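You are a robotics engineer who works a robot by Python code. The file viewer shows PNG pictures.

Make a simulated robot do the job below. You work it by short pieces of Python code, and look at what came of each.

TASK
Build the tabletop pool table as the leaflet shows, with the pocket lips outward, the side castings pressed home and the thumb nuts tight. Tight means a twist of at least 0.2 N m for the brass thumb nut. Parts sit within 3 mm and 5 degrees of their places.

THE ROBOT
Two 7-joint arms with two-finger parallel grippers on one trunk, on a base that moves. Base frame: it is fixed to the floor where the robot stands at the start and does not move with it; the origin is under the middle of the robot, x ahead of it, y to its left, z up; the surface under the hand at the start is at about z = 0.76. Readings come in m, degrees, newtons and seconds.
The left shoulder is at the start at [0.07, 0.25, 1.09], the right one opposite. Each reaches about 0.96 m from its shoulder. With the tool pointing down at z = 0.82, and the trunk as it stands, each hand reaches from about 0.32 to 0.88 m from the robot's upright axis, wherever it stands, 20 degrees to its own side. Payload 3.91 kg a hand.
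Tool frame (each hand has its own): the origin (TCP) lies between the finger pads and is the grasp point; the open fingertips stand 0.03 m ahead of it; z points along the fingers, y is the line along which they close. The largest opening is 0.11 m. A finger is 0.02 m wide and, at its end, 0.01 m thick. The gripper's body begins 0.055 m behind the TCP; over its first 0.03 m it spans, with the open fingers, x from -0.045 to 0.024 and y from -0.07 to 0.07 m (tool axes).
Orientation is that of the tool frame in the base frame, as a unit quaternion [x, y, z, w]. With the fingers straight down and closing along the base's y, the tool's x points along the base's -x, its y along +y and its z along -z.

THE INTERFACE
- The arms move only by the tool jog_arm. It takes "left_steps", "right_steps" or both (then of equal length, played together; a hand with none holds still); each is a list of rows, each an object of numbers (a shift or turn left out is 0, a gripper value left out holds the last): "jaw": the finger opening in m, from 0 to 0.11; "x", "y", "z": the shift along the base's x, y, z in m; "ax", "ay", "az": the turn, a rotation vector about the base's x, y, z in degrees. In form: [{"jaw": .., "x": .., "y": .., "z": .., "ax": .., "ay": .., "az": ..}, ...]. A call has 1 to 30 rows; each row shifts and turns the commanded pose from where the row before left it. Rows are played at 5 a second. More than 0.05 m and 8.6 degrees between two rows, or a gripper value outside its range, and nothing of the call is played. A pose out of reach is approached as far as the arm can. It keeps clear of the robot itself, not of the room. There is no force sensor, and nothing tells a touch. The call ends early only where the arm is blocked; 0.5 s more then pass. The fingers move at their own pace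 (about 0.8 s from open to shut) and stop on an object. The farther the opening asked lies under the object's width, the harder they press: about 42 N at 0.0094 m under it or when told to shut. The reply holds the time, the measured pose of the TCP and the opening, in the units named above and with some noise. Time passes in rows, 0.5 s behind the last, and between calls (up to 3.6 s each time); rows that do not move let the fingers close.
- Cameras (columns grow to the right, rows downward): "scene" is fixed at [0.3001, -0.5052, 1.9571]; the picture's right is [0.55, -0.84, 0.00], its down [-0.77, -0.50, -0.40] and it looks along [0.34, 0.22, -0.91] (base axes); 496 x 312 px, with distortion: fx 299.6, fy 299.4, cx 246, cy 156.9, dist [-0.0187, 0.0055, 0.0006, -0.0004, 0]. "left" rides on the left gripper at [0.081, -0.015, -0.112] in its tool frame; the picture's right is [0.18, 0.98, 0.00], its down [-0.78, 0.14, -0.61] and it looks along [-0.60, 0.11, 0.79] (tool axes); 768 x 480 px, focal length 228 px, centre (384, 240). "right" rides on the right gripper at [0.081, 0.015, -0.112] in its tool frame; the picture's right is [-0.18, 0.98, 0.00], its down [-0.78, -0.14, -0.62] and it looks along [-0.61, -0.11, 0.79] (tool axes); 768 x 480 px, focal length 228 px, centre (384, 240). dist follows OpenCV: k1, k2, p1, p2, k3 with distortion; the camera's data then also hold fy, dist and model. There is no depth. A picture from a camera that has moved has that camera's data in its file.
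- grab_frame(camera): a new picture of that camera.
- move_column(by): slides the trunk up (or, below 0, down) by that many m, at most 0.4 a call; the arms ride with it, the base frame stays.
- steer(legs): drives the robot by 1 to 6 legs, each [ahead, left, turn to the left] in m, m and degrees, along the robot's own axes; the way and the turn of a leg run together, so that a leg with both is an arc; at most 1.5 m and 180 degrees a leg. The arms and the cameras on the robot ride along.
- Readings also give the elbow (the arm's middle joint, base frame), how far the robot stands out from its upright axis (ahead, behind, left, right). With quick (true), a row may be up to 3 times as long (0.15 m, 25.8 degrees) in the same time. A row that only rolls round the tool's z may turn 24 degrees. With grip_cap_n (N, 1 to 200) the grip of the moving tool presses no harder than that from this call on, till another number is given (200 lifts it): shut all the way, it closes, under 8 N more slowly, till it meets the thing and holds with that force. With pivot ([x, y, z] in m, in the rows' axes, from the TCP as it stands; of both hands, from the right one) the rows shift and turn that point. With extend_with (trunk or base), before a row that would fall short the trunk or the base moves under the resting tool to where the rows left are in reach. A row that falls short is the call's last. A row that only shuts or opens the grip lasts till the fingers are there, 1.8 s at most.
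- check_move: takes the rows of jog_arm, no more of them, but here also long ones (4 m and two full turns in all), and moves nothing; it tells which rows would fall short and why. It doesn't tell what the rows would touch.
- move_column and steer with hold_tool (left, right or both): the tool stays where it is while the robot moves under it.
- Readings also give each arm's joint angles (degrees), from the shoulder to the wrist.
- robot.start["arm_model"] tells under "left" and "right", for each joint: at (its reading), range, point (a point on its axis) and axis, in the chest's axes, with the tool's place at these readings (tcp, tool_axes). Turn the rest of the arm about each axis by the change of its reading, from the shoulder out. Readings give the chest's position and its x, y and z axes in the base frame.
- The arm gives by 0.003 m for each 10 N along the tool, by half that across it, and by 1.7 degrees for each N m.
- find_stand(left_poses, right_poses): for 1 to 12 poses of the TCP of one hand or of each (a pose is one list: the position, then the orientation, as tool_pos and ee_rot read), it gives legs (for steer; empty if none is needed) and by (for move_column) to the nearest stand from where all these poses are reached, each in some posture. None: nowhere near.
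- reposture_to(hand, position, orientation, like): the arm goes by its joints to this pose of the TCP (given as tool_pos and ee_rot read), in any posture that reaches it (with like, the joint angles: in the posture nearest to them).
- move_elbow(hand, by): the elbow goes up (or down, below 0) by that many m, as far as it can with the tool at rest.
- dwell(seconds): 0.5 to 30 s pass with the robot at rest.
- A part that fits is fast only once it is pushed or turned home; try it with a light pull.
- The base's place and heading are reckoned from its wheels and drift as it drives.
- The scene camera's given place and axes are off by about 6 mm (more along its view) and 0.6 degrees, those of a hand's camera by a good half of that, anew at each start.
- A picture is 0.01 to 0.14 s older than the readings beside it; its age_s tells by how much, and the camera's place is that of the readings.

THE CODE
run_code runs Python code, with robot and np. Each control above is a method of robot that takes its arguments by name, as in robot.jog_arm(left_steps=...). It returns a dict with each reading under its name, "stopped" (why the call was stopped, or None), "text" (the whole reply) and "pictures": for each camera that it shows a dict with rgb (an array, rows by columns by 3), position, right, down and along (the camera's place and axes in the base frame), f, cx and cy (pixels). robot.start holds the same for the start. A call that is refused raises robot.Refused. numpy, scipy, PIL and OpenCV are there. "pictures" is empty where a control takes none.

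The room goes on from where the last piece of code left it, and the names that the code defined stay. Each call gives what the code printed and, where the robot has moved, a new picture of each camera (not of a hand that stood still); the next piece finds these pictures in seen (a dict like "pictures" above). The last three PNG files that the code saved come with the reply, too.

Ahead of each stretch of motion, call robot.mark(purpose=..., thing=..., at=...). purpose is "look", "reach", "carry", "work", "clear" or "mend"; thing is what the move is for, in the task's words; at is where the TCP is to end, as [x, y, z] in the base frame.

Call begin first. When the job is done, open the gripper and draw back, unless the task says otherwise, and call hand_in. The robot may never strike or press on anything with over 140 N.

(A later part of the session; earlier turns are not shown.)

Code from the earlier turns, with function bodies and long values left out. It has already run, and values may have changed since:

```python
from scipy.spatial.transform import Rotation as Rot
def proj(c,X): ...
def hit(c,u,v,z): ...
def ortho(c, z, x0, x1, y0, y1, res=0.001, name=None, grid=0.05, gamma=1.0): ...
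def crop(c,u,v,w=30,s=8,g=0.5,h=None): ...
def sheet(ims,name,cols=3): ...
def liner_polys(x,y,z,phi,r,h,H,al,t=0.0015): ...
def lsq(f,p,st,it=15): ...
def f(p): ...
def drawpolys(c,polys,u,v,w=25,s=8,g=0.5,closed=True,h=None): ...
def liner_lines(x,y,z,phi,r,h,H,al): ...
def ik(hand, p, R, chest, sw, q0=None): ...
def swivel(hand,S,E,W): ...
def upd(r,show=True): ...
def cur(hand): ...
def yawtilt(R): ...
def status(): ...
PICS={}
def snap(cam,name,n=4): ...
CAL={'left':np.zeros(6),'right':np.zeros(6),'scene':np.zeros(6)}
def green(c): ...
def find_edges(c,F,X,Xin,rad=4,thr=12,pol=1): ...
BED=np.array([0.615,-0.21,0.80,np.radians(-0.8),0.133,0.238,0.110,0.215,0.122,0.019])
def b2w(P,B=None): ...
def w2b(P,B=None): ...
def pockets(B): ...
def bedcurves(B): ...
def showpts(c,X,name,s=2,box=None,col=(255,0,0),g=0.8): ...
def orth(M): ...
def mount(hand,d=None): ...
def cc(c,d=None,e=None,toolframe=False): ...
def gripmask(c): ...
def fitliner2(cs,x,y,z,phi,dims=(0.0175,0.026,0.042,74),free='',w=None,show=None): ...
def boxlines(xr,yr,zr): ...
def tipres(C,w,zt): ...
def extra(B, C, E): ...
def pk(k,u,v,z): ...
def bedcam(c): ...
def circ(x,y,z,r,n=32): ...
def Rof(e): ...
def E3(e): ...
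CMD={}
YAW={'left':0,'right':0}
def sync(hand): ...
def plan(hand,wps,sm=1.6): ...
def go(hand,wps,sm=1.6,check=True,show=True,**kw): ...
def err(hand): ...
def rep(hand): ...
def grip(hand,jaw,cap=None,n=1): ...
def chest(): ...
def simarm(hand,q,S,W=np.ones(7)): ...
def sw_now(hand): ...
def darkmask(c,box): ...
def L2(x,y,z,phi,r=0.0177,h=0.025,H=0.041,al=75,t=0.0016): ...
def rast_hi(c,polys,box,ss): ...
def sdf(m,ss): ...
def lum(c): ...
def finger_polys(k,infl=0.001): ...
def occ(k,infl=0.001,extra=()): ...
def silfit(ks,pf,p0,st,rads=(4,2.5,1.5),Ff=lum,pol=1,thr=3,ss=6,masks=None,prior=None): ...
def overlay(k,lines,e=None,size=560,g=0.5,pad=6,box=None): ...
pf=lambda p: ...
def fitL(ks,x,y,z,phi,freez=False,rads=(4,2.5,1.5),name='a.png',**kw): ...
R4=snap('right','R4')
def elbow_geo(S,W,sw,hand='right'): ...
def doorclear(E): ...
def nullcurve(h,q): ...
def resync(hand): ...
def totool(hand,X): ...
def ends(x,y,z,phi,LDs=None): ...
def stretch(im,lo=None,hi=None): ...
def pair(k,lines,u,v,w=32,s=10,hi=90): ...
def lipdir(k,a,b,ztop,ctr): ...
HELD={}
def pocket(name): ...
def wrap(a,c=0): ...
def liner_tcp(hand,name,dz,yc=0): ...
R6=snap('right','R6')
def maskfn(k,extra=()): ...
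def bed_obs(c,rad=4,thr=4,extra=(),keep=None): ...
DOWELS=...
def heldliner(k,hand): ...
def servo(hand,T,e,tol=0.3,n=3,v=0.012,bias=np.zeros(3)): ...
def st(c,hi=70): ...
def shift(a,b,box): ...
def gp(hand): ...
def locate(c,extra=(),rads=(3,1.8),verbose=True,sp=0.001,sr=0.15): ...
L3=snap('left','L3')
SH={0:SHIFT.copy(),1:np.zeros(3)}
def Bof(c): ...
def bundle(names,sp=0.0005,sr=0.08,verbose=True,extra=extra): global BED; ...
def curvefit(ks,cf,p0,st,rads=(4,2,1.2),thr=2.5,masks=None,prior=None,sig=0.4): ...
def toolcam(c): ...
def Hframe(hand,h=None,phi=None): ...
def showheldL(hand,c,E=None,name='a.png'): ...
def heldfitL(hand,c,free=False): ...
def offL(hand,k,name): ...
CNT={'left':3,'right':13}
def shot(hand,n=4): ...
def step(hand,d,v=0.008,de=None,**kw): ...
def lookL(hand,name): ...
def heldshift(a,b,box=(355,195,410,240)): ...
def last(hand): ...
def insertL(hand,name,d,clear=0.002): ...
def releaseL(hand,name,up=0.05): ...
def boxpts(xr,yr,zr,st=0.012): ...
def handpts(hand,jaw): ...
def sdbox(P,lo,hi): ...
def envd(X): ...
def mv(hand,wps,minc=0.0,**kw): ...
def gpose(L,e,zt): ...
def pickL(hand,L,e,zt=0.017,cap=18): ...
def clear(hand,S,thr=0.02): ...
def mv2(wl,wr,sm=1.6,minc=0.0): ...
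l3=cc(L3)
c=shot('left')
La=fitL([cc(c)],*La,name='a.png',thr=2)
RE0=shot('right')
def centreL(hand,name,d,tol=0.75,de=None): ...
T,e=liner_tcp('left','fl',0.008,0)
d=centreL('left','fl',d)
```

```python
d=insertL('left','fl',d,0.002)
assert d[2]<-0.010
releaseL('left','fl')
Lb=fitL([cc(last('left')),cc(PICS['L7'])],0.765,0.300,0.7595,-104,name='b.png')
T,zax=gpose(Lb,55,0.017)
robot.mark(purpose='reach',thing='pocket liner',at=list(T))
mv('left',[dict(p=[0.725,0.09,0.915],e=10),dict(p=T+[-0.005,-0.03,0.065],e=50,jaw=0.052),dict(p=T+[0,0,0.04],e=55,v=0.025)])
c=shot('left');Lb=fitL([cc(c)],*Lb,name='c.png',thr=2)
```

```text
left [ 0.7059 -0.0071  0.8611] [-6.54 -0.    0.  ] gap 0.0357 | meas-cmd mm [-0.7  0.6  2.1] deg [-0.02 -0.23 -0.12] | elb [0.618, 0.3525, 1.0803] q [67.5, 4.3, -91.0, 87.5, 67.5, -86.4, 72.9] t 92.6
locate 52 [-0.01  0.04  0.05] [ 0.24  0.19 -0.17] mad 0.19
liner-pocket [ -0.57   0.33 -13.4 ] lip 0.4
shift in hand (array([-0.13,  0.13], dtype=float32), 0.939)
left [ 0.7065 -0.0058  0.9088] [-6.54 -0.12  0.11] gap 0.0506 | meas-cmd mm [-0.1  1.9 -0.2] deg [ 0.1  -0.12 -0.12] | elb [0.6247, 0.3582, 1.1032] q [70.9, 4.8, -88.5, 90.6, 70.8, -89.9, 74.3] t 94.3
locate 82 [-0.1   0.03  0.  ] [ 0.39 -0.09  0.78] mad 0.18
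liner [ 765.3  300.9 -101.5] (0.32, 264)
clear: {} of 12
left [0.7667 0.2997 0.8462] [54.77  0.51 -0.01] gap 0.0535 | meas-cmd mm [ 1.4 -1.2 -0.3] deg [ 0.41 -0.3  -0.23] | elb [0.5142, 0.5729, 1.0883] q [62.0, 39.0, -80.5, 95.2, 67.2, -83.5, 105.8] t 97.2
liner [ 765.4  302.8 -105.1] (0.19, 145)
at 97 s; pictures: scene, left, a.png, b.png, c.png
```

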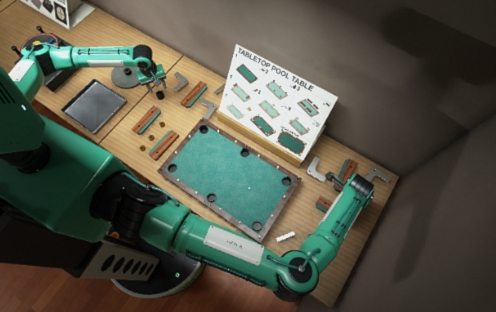

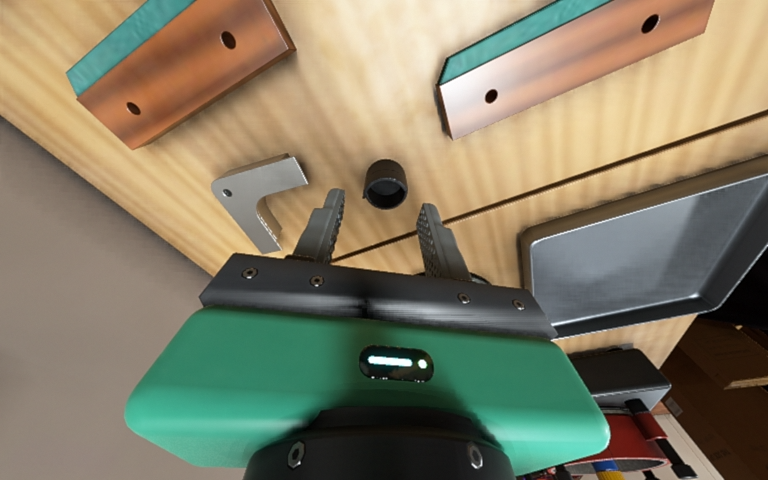

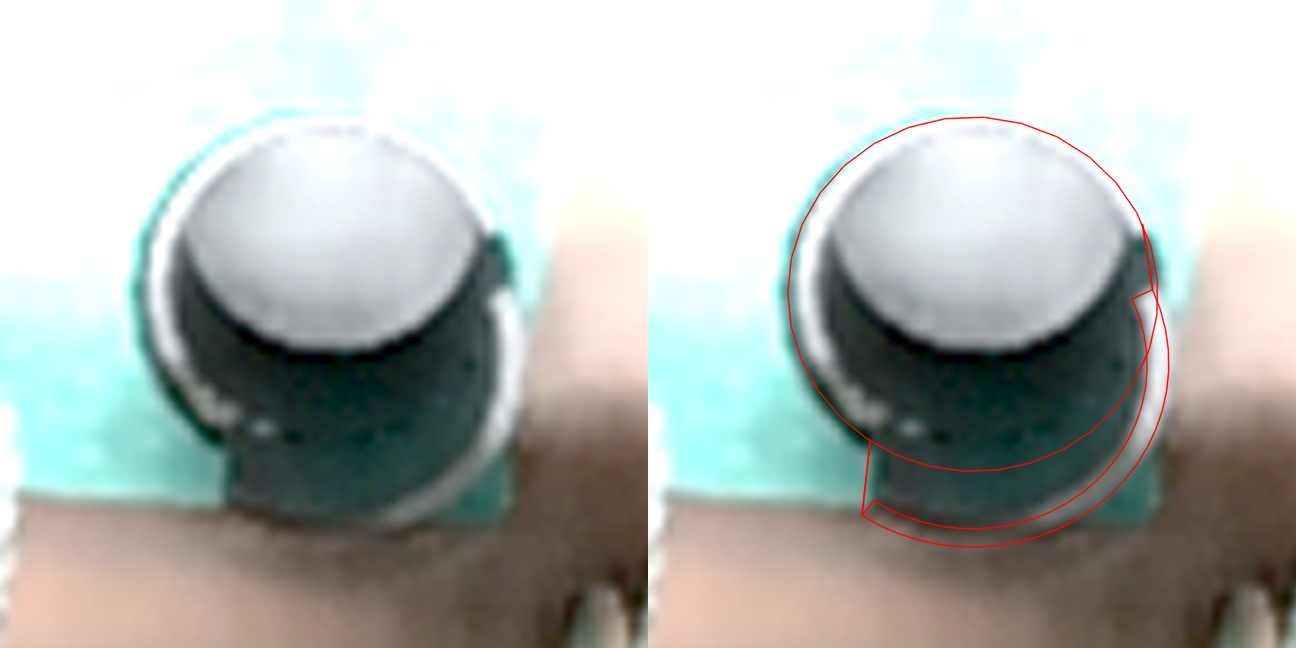

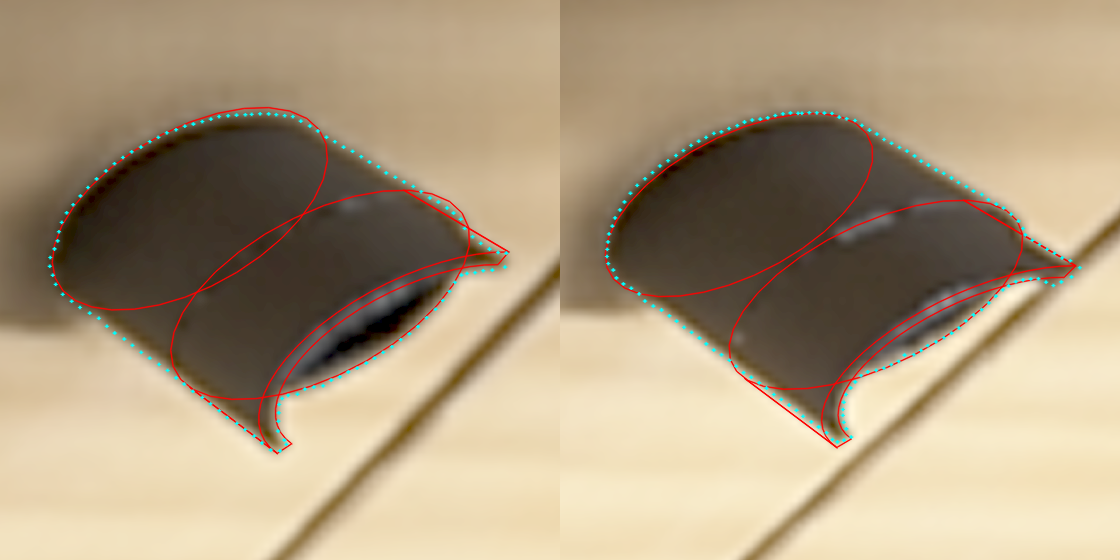

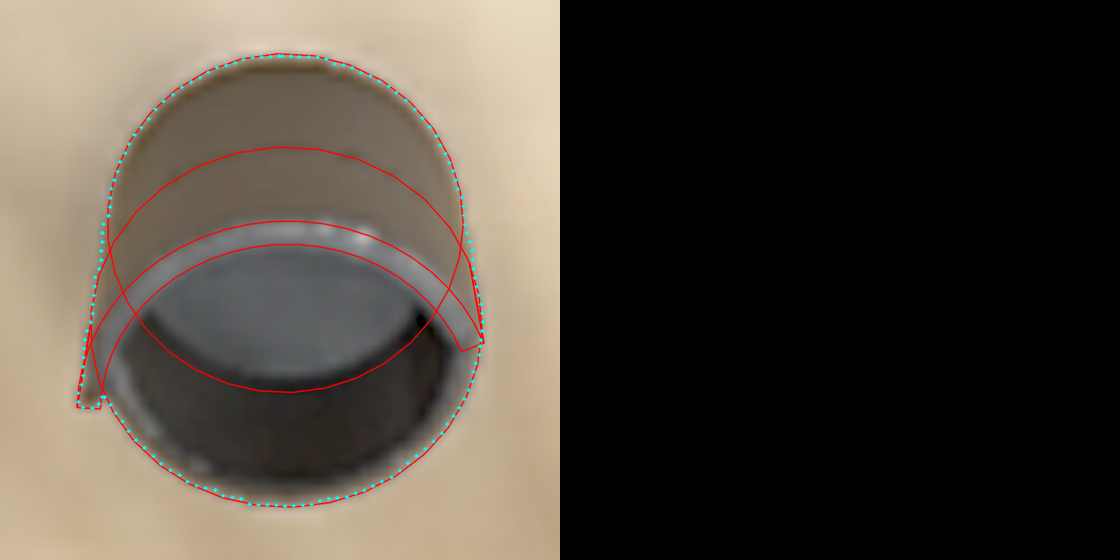

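```python
Lb[3]=-104.3
pickL('left',Lb,55,0.0165)
```

```text
clear: {'tip-bench': (18.0, 4)} of 5
left [0.7629 0.3041 0.8075] [54.77 -0.15 -0.05] gap 0.0515 | meas-cmd mm [-2.5  1.3  1.5] deg [-0.15  0.05 -0.23] | elb [0.5124, 0.5678, 1.0754] q [59.4, 38.2, -82.1, 91.7, 65.8, -79.4, 104.1] t 98.5
left [0.7638 0.3036 0.8065] [55.28 -0.26  0.  ] gap 0.0358 | meas-cmd mm [-1.6  0.8  0.5] deg [-0.21  0.15  0.28] | elb [0.51, 0.5702, 1.0743] q [59.3, 38.3, -81.9, 91.8, 65.9, -79.4, 104.5] t 100.0
in hand (before closing) [-0.4 -1.8 47. ]
in hand [ 0.61  0.24 47.  ] r 18.08 (0.13, 113)
{'p': array([0.00060667, 0.00024452, 0.0470031 ]), 'phi': np.float64(-159.57999999999998), 'tr': array([-0.26,  0.  ]), 'tip': np.float64(0.016959169726591283)}
at 100 s; pictures: scene, left, a.png
```

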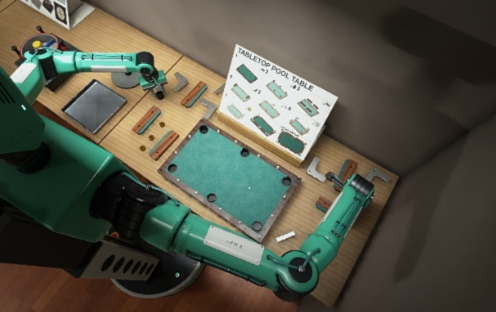

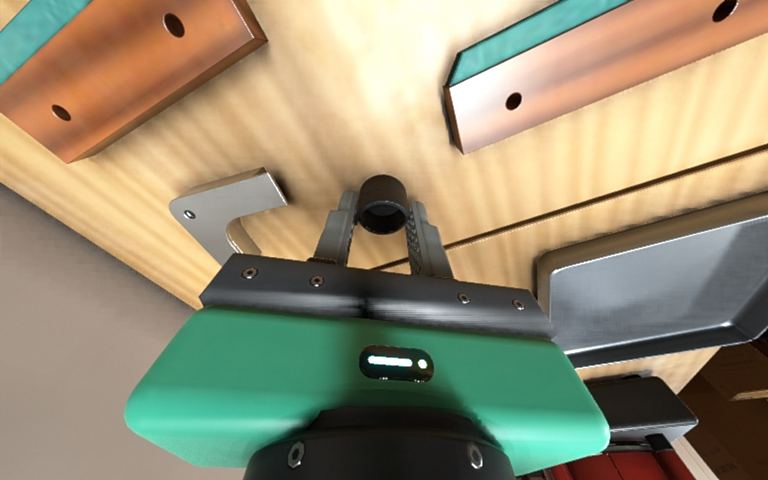

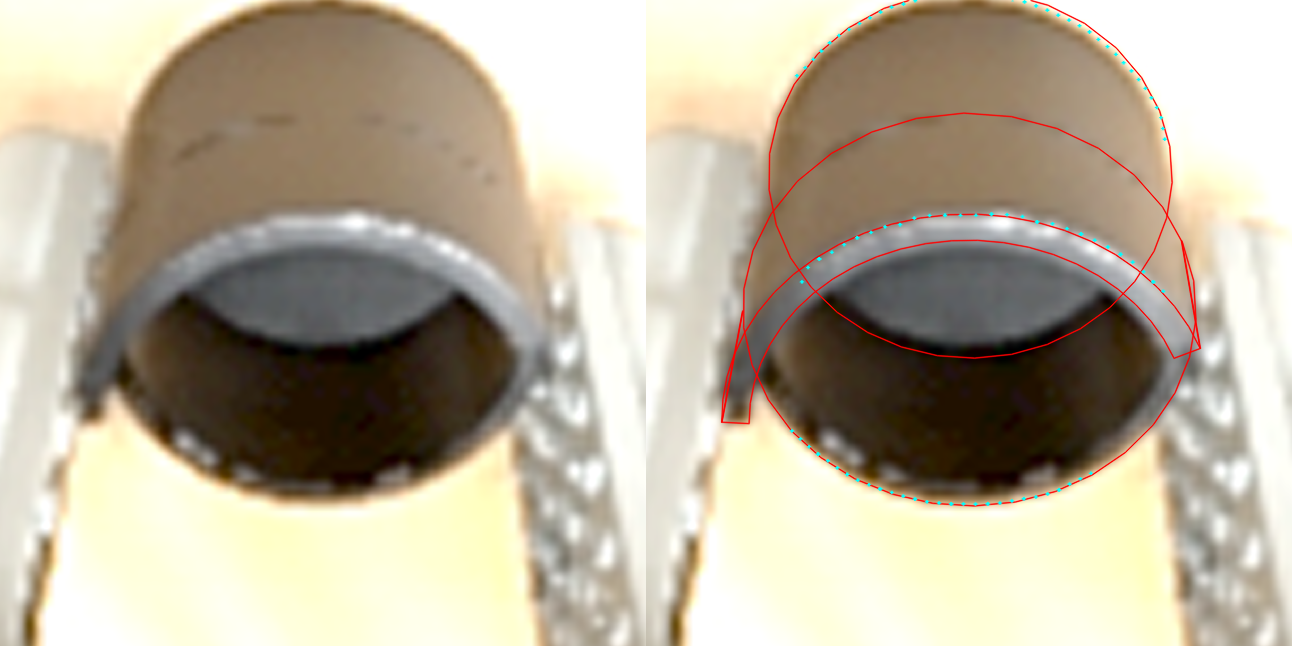

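```python
T,e=liner_tcp('left','nl',0.008,-60);print(T,e)
robot.mark(purpose='carry',thing='pocket liner',at=list(T-[0,0,0.022]))
mv('left',[dict(d=[-0.005,-0.005,0.05],v=0.03),dict(p=[0.62,0.13,0.925],e=-10),dict(p=T+[0.012,0.005,0.04],e=e+[5,0,0]),dict(p=T+[0,0,0.02],e=e,v=0.025),dict(p=T,e=e,v=0.012)])
d=lookL('left','nl')
d=centreL('left','nl',d)
```

```text
[ 0.49623962 -0.00312353  0.88302918] [-66.77467595  -0.26         0.        ]
clear: {'tip-bench': (18.5, 0)} of 22
left [ 0.4967 -0.0022  0.8833] [-66.84  -0.41   0.  ] gap 0.0358 | meas-cmd mm [0.5 0.9 0.3] deg [ 0.14  0.06 -0.07] | elb [0.6177, 0.3467, 1.0867] q [68.6, 3.1, -101.4, 118.2, 65.4, -89.8, 45.8] t 104.5
locate 53 [-0.   -0.09 -0.07] [ 0.24 -0.17  0.98] mad 0.13
liner-pocket [0.73 0.87 9.25] lip -0.1
left [ 0.4956 -0.0043  0.8766] [-66.84  -0.45  -0.16] gap 0.0358 | meas-cmd mm [-0.6 -1.5 -0.4] deg [-0.03  0.16  0.  ] | elb [0.6185, 0.347, 1.0826] q [68.1, 3.0, -102.0, 117.6, 64.7, -89.3, 45.5] t 105.2
locate 48 [ 0.02 -0.14 -0.06] [1.39 0.92 1.06] mad 0.17
liner-pocket [ 0.69 -0.15  2.64] lip -0.1
at 105 s; pictures: scene, left, b.png
```

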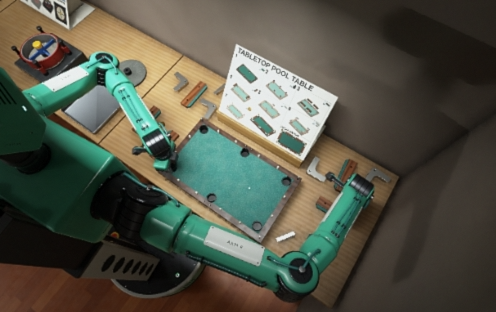

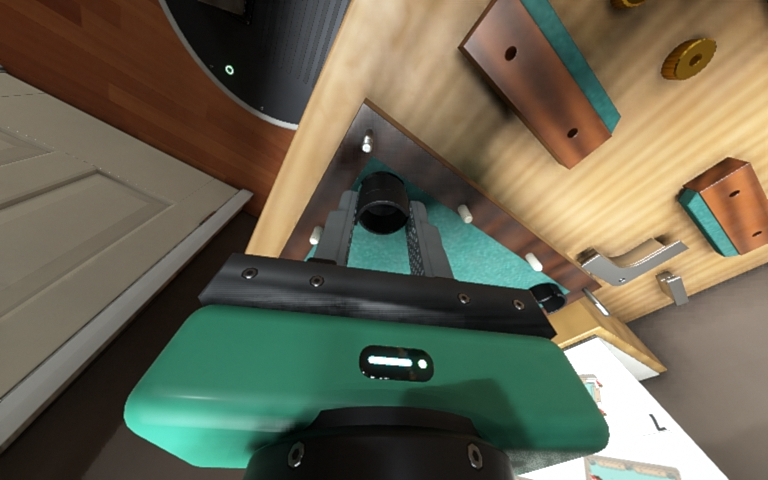

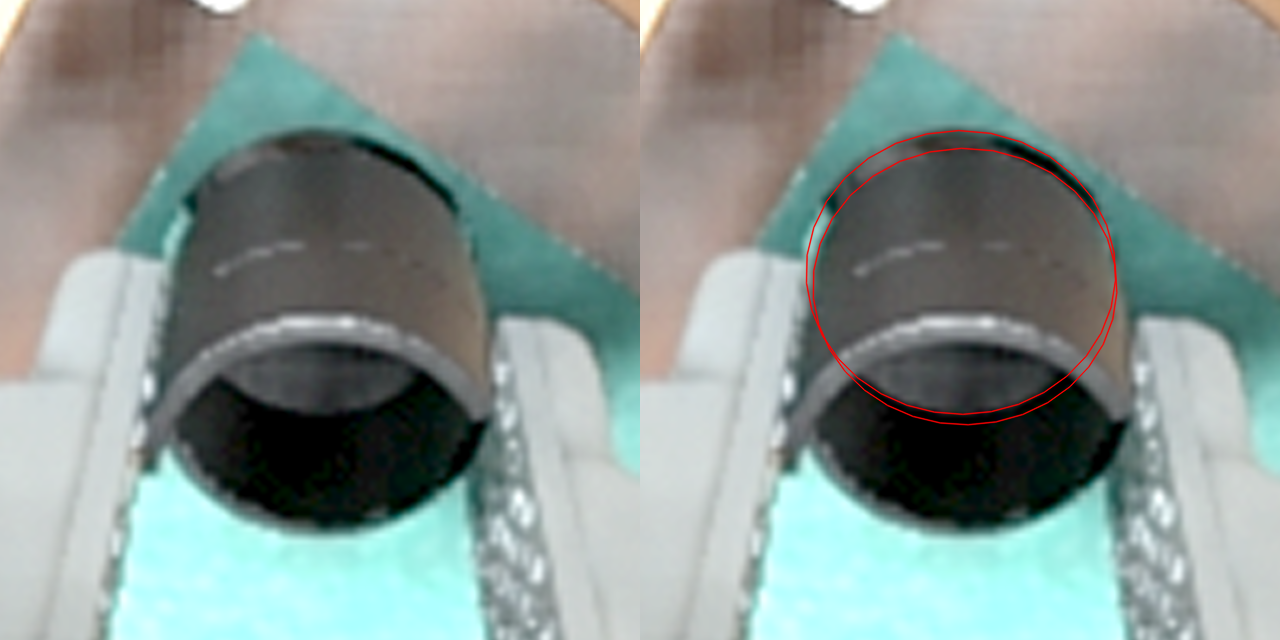

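```python
d=insertL('left','nl',d*[1.3,1.3,1],0.0015)
assert d[2]<-0.010
releaseL('left','nl')
sheet([crop(PICS['R27'],193,33,24,8,0.8),crop(PICS['R27'],422,42,24,8,0.8),crop(PICS['R27'],610,185,40,4.8,0.7),crop(PICS['L5'],480,85,60,3.2,0.8),crop(PICS['L11'],462,95,60,3.2,0.8),crop(PICS['R8'],147,145,24,8,0.8),crop(PICS['R16'],625,152,24,8,0.8),crop(PICS['R31'],628,140,24,8,0.9),crop(PICS['R12'],502,195,36,5.3,0.9)],'c.png')
```

```text
left [ 0.4952 -0.0043  0.8603] [-66.84  -0.41   0.  ] gap 0.0358 | meas-cmd mm [ 0.2 -0.1  1.8] deg [ 0.03 -0.16 -0.  ] | elb [0.6141, 0.3475, 1.0761] q [66.8, 3.1, -103.5, 116.5, 62.8, -88.1, 45.0] t 106.5
locate 39 [ 0.01 -0.08 -0.04] [0.72 0.68 0.48] mad 0.13
liner-pocket [ -0.3   -0.37 -14.25] lip -0.1
shift in hand (array([0.18, 0.15], dtype=float32), 0.963)
left [ 0.494  -0.0069  0.9088] [-66.84  -0.41   0.  ] gap 0.0496 | meas-cmd mm [-1.  -2.7  0.3] deg [ 0.03 -0.16 -0.  ] | elb [0.6242, 0.3422, 1.0987] q [70.2, 2.4, -99.3, 119.7, 68.0, -91.6, 47.1] t 108.1
locate 89 [ 0.05 -0.18 -0.05] [0.26 1.92 1.18] mad 0.14
at 108 s; pictures: scene, left, b.png, a.png, c.png
```

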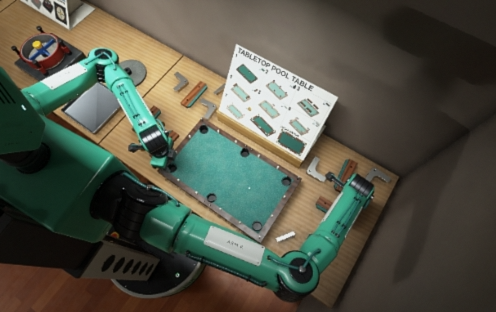

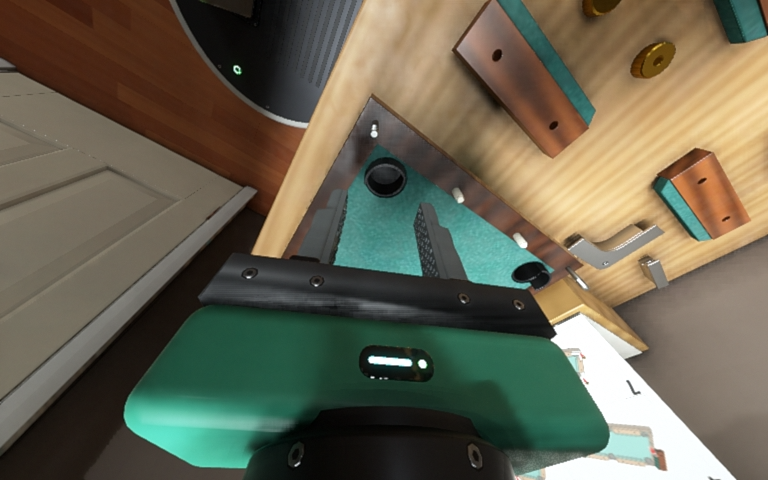

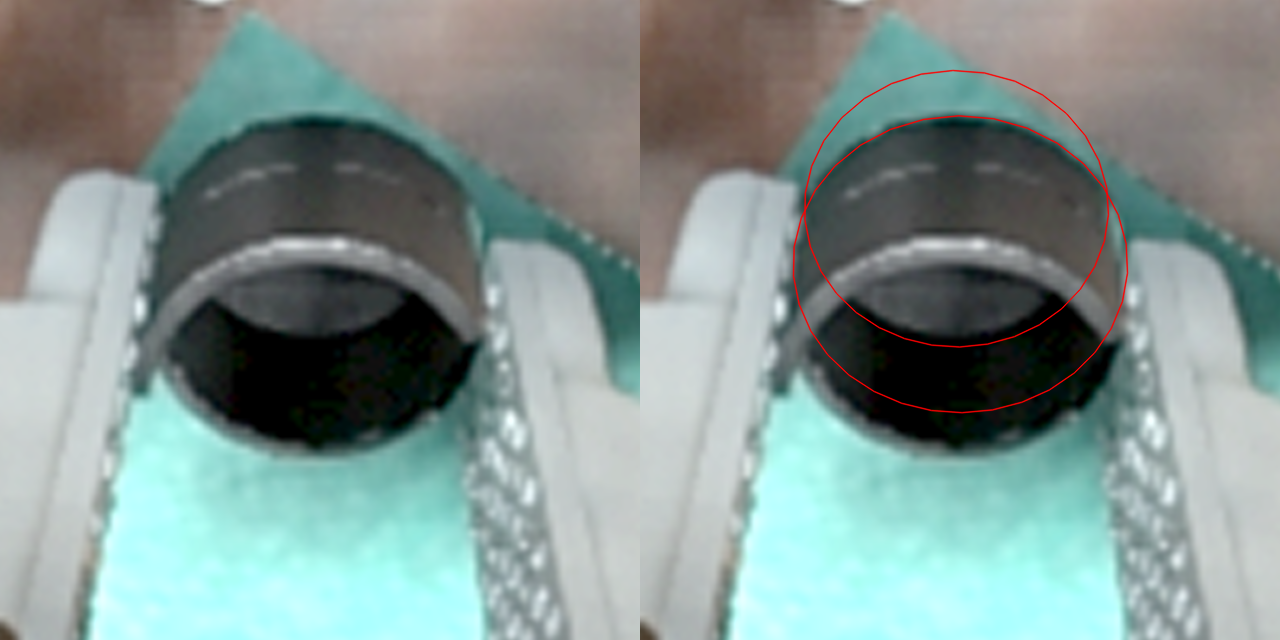

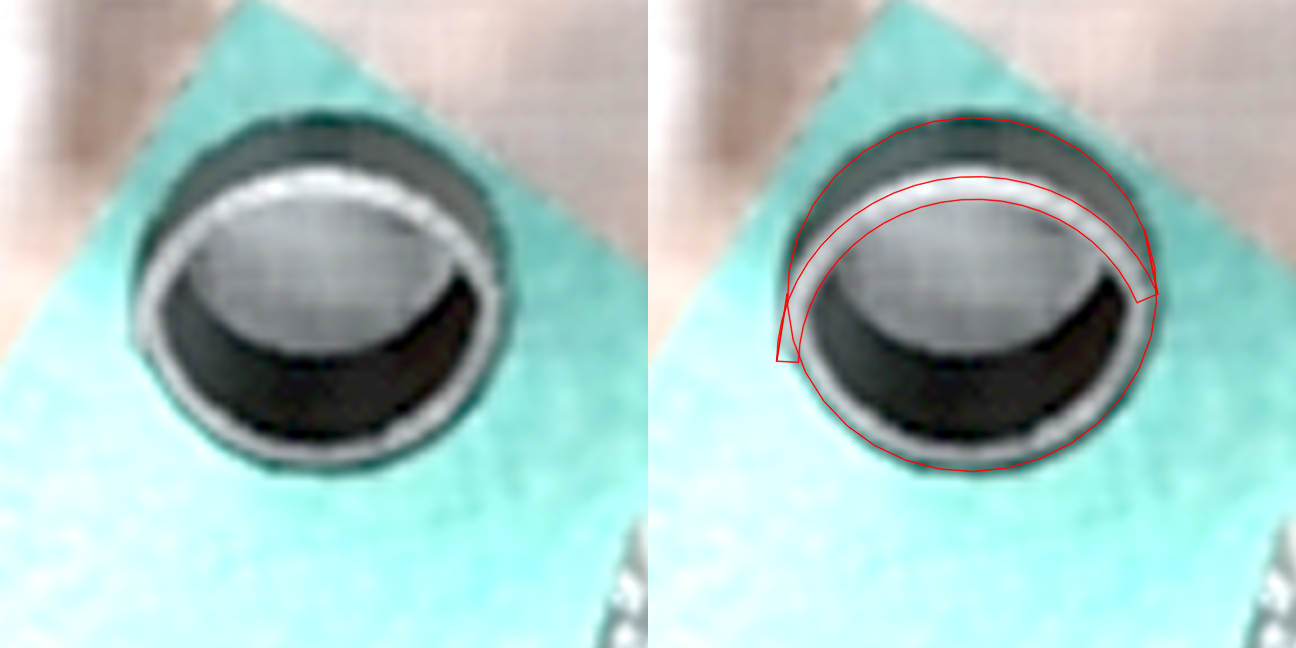

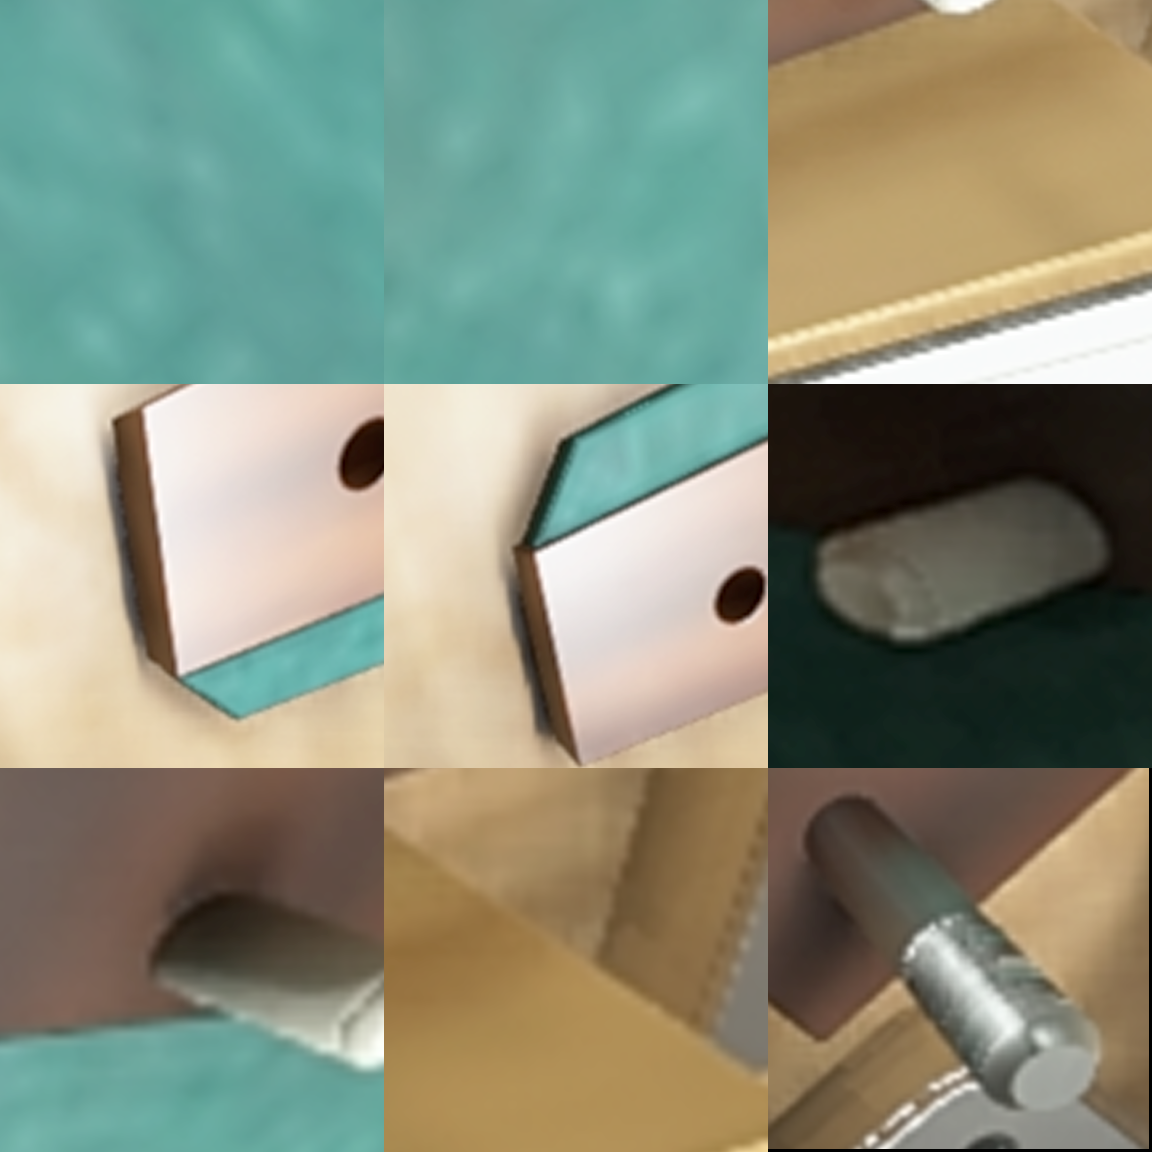

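```python
import time
def rob(r,c=0.3): return np.sign(r)*np.sqrt(2*c*c*(np.sqrt(1+r*r/(c*c))-1))
def bundle2(names,sp=0.0008,sr=0.1,it=5):
    global BED
    n=len(names);x=np.r_[BED,CAL['left'],CAL['right'],SH[0],SH[1],np.concatenate([PICS[nm].get('e',np.zeros(6)) for nm in names])]
    def fp(x,i):
        c=PICS[names[i]];o=10 if c['cam']=='left' else 16;B=x[:10].copy();P=bedcurves(B)[0] if not np.array_equal(B[4:],fp.key) else fp.P
        fp.key=B[4:].copy();fp.P=P
        s=c.get('stand',2)
        if s<2: B[[0,1,3]]+=x[22+3*s:25+3*s]
        idx,uv,nn=c['bo'];return ((proj(cc(c,x[o:o+6],x[28+6*i:34+6*i]),b2w(P[idx],B))-uv)*nn).sum(1)
    fp.key=None
    W=1/np.r_[np.full(10,1e3),([np.radians(.4)]*3+[.003]*3)*2,[.005,.005,.01]*2,([np.radians(sr)]*3+[sp]*3)*n]**2;W[:10]=0
    for t in range(it):
        A=np.diag(W);g=W*x;mad=[]
        for i in range(n):
            c=PICS[names[i]];o=10 if c['cam']=='left' else 16;s=c.get('stand',2)
            ix=list(range(10))+list(range(o,o+6))+(list(range(22+3*s,25+3*s)) if s<2 else [])+list(range(28+6*i,34+6*i))
            r=fp(x,i);J=np.stack([(fp(x+np.eye(len(x))[j]*1e-5,i)-r)/1e-5 for j in ix],1);w=1/np.sqrt(1+r*r/0.09)/0.36
            A[np.ix_(ix,ix)]+=(J.T*w)@J;g[ix]+=(J.T*w)@r;mad.append(np.median(abs(r)))
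        fe=lambda x:extra(None,{'left':x[10:16],'right':x[16:22]},None)[0];r=fe(x);ix=list(range(10,22));J=np.stack([(fe(x+np.eye(len(x))[j]*1e-5)-r)/1e-5 for j in ix],1)
        A[np.ix_(ix,ix)]+=J.T@J;g[ix]+=J.T@r
        x=x-np.linalg.solve(A,g)
    sd=np.sqrt(np.diag(np.linalg.inv(A)));BED=x[:10].copy();CAL['left']=x[10:16].copy();CAL['right']=x[16:22].copy();SH[0]=x[22:25].copy();SH[1]=x[25:28].copy()
    for i,nm in enumerate(names): PICS[nm]['e']=x[28+6*i:34+6*i].copy()
    print('BED',(BED*1e3).round(2),'yaw',np.degrees(BED[3]).round(2),'sd',(sd[:10]*1e3).round(1))
    for j,h in enumerate(('left','right')): print(h,np.degrees(CAL[h][:3]).round(2),(CAL[h][3:]*1e3).round(1),'sd',np.degrees(sd[10+6*j:13+6*j]).round(2),(sd[13+6*j:16+6*j]*1e3).round(1))
    E=x[28:].reshape(n,6);print('e rms',np.degrees(E[:,:3].std(0)).round(2),(E[:,3:].std(0)*1e3).round(2),'mad',np.round(mad,2),'tip',extra.r.round(1))
print([(k,len(v['bo'][0])) for k,v in PICS.items() if 'bo' in v],CNT,[k for k,v in PICS.items() if v is RE0])
names=[k for k,v in PICS.items() if 'bo' in v and k not in('R9b','L2')]
t=time.time();bundle2(names);print(time.time()-t)
```

```text
[('R0', 287), ('L0', 107), ('R1', 172), ('R2', 174), ('L1', 105), ('R3', 63), ('R6', 145), ('R7', 147), ('R8', 148), ('R9', 144), ('R9b', 152), ('L2', 106), ('R10', 36), ('R11', 38), ('L3', 106), ('R13', 88), ('R14', 89), ('R15', 91), ('R16', 66), ('R17', 123), ('R20', 95), ('R21', 85), ('R22', 88), ('R23', 80), ('R24', 117), ('R27', 103), ('R28', 90), ('R29', 88), ('R30', 80), ('R31', 123), ('L6', 65), ('L7', 54), ('L8', 52), ('L9', 82), ('L12', 53), ('L13', 48), ('L14', 39), ('L15', 89)] {'left': 15, 'right': 32} ['R32']
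BED [ 596.04 -210.14  828.03  -21.7   127.81  225.77  104.88  205.    113.79   18.72] yaw -1.24 sd [0.2 0.2 0.3 0.7 0.1 0.1 0.1 0.1 0.1 0. ]
left [0.   0.28 0.12] [-0.1  1.5 -0.3] sd [0.06 0.13 0.05] [0.4 0.3 0.4]
right [0.36 0.   0.21] [2.8 2.7 3.2] sd [0.03 0.03 0.04] [0.2 0.2 0.3]
e rms [0.05 0.03 0.05] [0.61 0.57 0.54] mad [0.2  0.11 0.2  0.2  0.15 0.34 0.15 0.14 0.15 0.13 0.32 0.27 0.15 0.1  0.12 0.11 0.07 0.09 0.13 0.1  0.11 0.11 0.12 0.08 0.08 0.08 0.08 0.09 0.09 0.1  0.11
 0.14 0.15 0.15 0.11 0.16] tip [ 1.2  0.   0.5  0.9 -0.8  0.9 -0.4  0.1  0.5 -0.1  0.4  0.3 -0.7 -0.4 -0.5 -0.1]
9.342020034790039
at 108 s; pictures: none, as the robot has not moved
```

```python
def cylfeat(x,y,z0,h,r,k,ch=0.0012,pol=1,fn='l',top=True,n=8):
    C=k['position'];d=np.array([C[0]-x,C[1]-y]);D=np.linalg.norm(d);a0=np.arctan2(d[1],d[0]);out=[]
    if D>2.5*r:
        for s in(1,-1):
            a=a0+s*np.arccos(r/D);U=np.array([np.cos(a),np.sin(a),0]);X=np.array([x,y,0])+r*U+np.outer(np.linspace(z0+0.2*h,z0+h-1.5*ch,n),[0,0,1]);out.append((X,-U*pol if pol else None,fn))
    if top:
        el=np.arctan2(C[2]-z0-h,D);rr,zz=(r,z0+h-ch) if el>np.radians(50) else (r-ch,z0+h)
        a=a0+np.pi+np.linspace(-0.7,0.7,6);U=np.stack([np.cos(a),np.sin(a),0*a],1);out.append((np.array([x,y,zz])+rr*U,-U*pol if pol else None,fn))
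    return out
def visible_views(P,names,maxd=0.22,rad=0.008):
    o=[]
    for nm in names:
        c=PICS[nm];k=bedcam(c);d=np.array(P)-k['position']
        if np.linalg.norm(d)>maxd or d@k['along']<0.04: continue
        uv=proj(k,np.array(P)+np.array([[0,0,-rad],[0,0,rad]]))
        if (uv<12).any() or (uv[:,0]>756).any() or (uv[:,1]>470).any(): continue
        m=c.setdefault('occ',occ(cc(c),0.004,[heldliner(cc(c),c['cam'])] if c['gap']<0.04 else []))
        if m[int(uv[0,1]),int(uv[0,0])] or m[int(uv[1,1]),int(uv[1,0])]: continue
        o.append((nm,k,m))
    return o
DW=[]
for x,y in DOWELS:
    V=visible_views([x,y,0.008],names,0.26)
    if len(V)<2: print(x,y,'few');continue
    p,e,E=curvefit([v[1] for v in V],lambda p,k:cylfeat(p[0]/1e3,p[1]/1e3,0,p[3]/1e3,p[2]/1e3,k),[x*1e3,y*1e3,3.5,16],0.1,rads=(3,1.5),thr=6,masks=[v[2] for v in V],prior=lambda p:[(p[0]-x*1e3)/3,(p[1]-y*1e3)/3,(p[3]-16)/3])
    print((x,y),p.round(2),e,[v[0] for v in V]);DW.append(p)
```

```text
(0.132, 0.057) [131.78  57.08   3.5   18.12] (0.12, 198) ['R27', 'R28', 'R29', 'R30', 'R31', 'L6', 'L7', 'L8', 'L9']
(0.132, 0.147) [131.6  147.1    3.51  18.27] (0.11, 176) ['R27', 'R28', 'R29', 'R30', 'R31', 'L6', 'L7', 'L8']
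0.132 -0.057 few
(0.132, -0.147) [ 131.54 -146.84    3.4    18.11] (0.13, 39) ['R17', 'R30']
(-0.132, 0.057) [-131.39   57.76    3.31   16.13] (0.2, 85) ['R6', 'R7', 'R8', 'R9']
(-0.132, 0.147) [-131.8   147.13    3.52   17.78] (0.07, 78) ['R6', 'R7', 'R8', 'R9']
(-0.132, -0.057) [-131.9   -57.05    3.49   17.93] (0.14, 152) ['R6', 'R7', 'R8', 'R9', 'R20', 'R21', 'R22', 'R23']
(-0.132, -0.147) [-131.91 -146.9     3.57   18.01] (0.13, 167) ['R6', 'R7', 'R8', 'R9', 'R20', 'R21', 'R22', 'R23', 'R24']
(0.045, 0.232) [ 44.77 231.83   3.35  18.1 ] (0.17, 153) ['L6', 'L7', 'L8', 'L9', 'L12', 'L13', 'L14']
(0.045, -0.232) [  45.07 -231.7     2.73   18.57] (0.23, 56) ['R3', 'R13', 'R14', 'R15', 'R16', 'R17']
(-0.045, 0.232) [-45.3  231.93   3.39  18.06] (0.12, 86) ['L12', 'L13', 'L14', 'L15']
(-0.045, -0.232) [ -44.72 -231.46    3.13   18.27] (0.16, 96) ['R3', 'R13', 'R14', 'R15', 'R16', 'R17']
at 108 s; pictures: none, as the robot has not moved
```

```python
DOWELS=[(sx*0.1318,sy*y) for sx in(1,-1) for sy in(1,-1) for y in(0.057,0.147)]+[(sx*0.045,sy*0.2318) for sx in(1,-1) for sy in(1,-1)]
# rail frame: origin bottom centre between holes, X toward cushion, Y along
RD=dict(L=75,wo=18,wi=20,h=20,r=3.8,s=45,cw=12,ch=17,cc=10)
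def seg(a,b,n,m=0.06): return np.array(a,float)+np.outer(np.linspace(m,1-m,n),np.array(b,float)-a)
def railfeat(D,C,full=True):
    """features in rail frame (m); C camera position in rail frame"""
    L,wo,wi,h,r,s,cw,ch,cc_=[D[k]/1e3 for k in('L','wo','wi','h','r','s','cw','ch','cc')];o=[]
    o.append((seg([-wo,-L,h],[-wo,L,h],40),None,'l'))
    o.append((seg([wi,-L,h],[wi,L,h],40),[1,0,0],'g'))
    for sg in(1,-1):
        o.append((seg([-wo,sg*L,h],[wi,sg*L,h],14),None,'l'))
        a=np.linspace(0,2*np.pi,20,endpoint=False);U=np.stack([np.cos(a),np.sin(a),0*a],1);o.append((np.array([0,sg*s,h])+r*U,U,'l'))
        o.append((seg([wi,sg*L,ch],[wi+cw,sg*(L-cc_),ch],6,0.25),None,'l'))
    o.append((seg([wi+cw,-L+cc_,ch],[wi+cw,L-cc_,ch],30),None,'l'))
    if full:
        if C[0]>wi+cw+0.04: o.append((seg([wi+cw,-L+cc_,0],[wi+cw,L-cc_,0],20),None,'g'))
        if C[0]<-wo-0.04: o.append((seg([-wo,-L,0],[-wo,L,0],20),None,'l'))
        for sg in(1,-1):
            if C[1]*sg>L+0.04: o.append((seg([-wo,sg*L,0],[wi,sg*L,0],10),None,'l'))
    return o
def xf(feats,R,t): return [(R.apply(X)+t,None if s is None else R.apply(np.asarray(s,float)),fn) for X,s,fn in feats]
def raillines(D,R,t):
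    L,wo,wi,h,r,s,cw,ch,cc_=[D[k]/1e3 for k in('L','wo','wi','h','r','s','cw','ch','cc')]
    ls=[np.array([[-wo,-L,z],[-wo,L,z],[wi,L,z],[wi,-L,z]]) for z in(h,0)]+[circ(0,s,h,r),circ(0,-s,h,r),np.array([[wi,-L,ch],[wi+cw,-L+cc_,ch],[wi+cw,L-cc_,ch],[wi,L,ch]])]
    return [R.apply(l)+t for l in ls]
def Rz(a): return Rot.from_euler('z',a,degrees=True)
k32=cc(RE0)
print(hit(k32,376.5,130,0.779),hit(k32,394.5,220,0.779),hit(k32,151.5,213,0.779),hit(k32,228.5,201.5,0.779),hit(k32,509,139,0.779),hit(k32,631,108,0.779))
keys=list(RD)
def cfE(p,k):
    D=dict(zip(keys,p[4:]));D['s']=45;R=Rz(p[2]);t=np.array([p[0],p[1],p[3]])/1e3
    return xf(railfeat(D,R.inv().apply(k['position']-t)),R,t)
ims=[]
for ks,p0 in(([k32,cc(R4)],[718,-626,180,759]),([cc(PICS['R25']),k32],[510,-625,89,759])):
    a,b=(hit(k32,376.5,130,0.779),hit(k32,394.5,220,0.779)) if p0[0]>700 else (hit(k32,151.5,213,0.779),hit(k32,228.5,201.5,0.779))
    p0[:2]=(a+b)[:2]*500
    p,e,E=curvefit(ks,cfE,p0+list(RD.values()),0.1,rads=(3,2,1.2),thr=3,prior=lambda p:np.r_[(p[4:]-list(RD.values()))/3,(p[3]-759)/2])
    print(p[:4].round(1),dict(zip(keys,p[4:].round(2))),e)
    D=dict(zip(keys,p[4:]));ims+=[overlay(k,raillines(D,Rz(p[2]),np.array([p[0],p[1],p[3]])/1e3),ee,size=640,g=0.7) for k,ee in zip(ks,E)]
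sheet(ims,'a.png',2)
```

```text
[ 0.71970451 -0.59053229  0.779     ] [ 0.72082617 -0.67967231  0.779     ] [ 0.47252959 -0.62652169  0.779     ] [ 0.56026756 -0.62861842  0.779     ] [ 0.82705401 -0.61721353  0.779     ] [ 0.91566611 -0.61051591  0.779     ]
[ 719.4 -636.3  180.8  758.7] {'L': np.float64(75.45), 'wo': np.float64(17.79), 'wi': np.float64(20.39), 'h': np.float64(17.16), 'r': np.float64(3.93), 's': np.float64(45.0), 'cw': np.float64(11.09), 'ch': np.float64(16.26), 'cc': np.float64(9.7)} (0.14, 287)
[ 512.9 -628.4   89.8  758.7] {'L': np.float64(76.13), 'wo': np.float64(18.25), 'wi': np.float64(20.79), 'h': np.float64(16.66), 'r': np.float64(3.69), 's': np.float64(45.0), 'cw': np.float64(13.45), 'ch': np.float64(15.24), 'cc': np.float64(12.98)} (0.13, 281)
at 108 s; pictures: a.png
```

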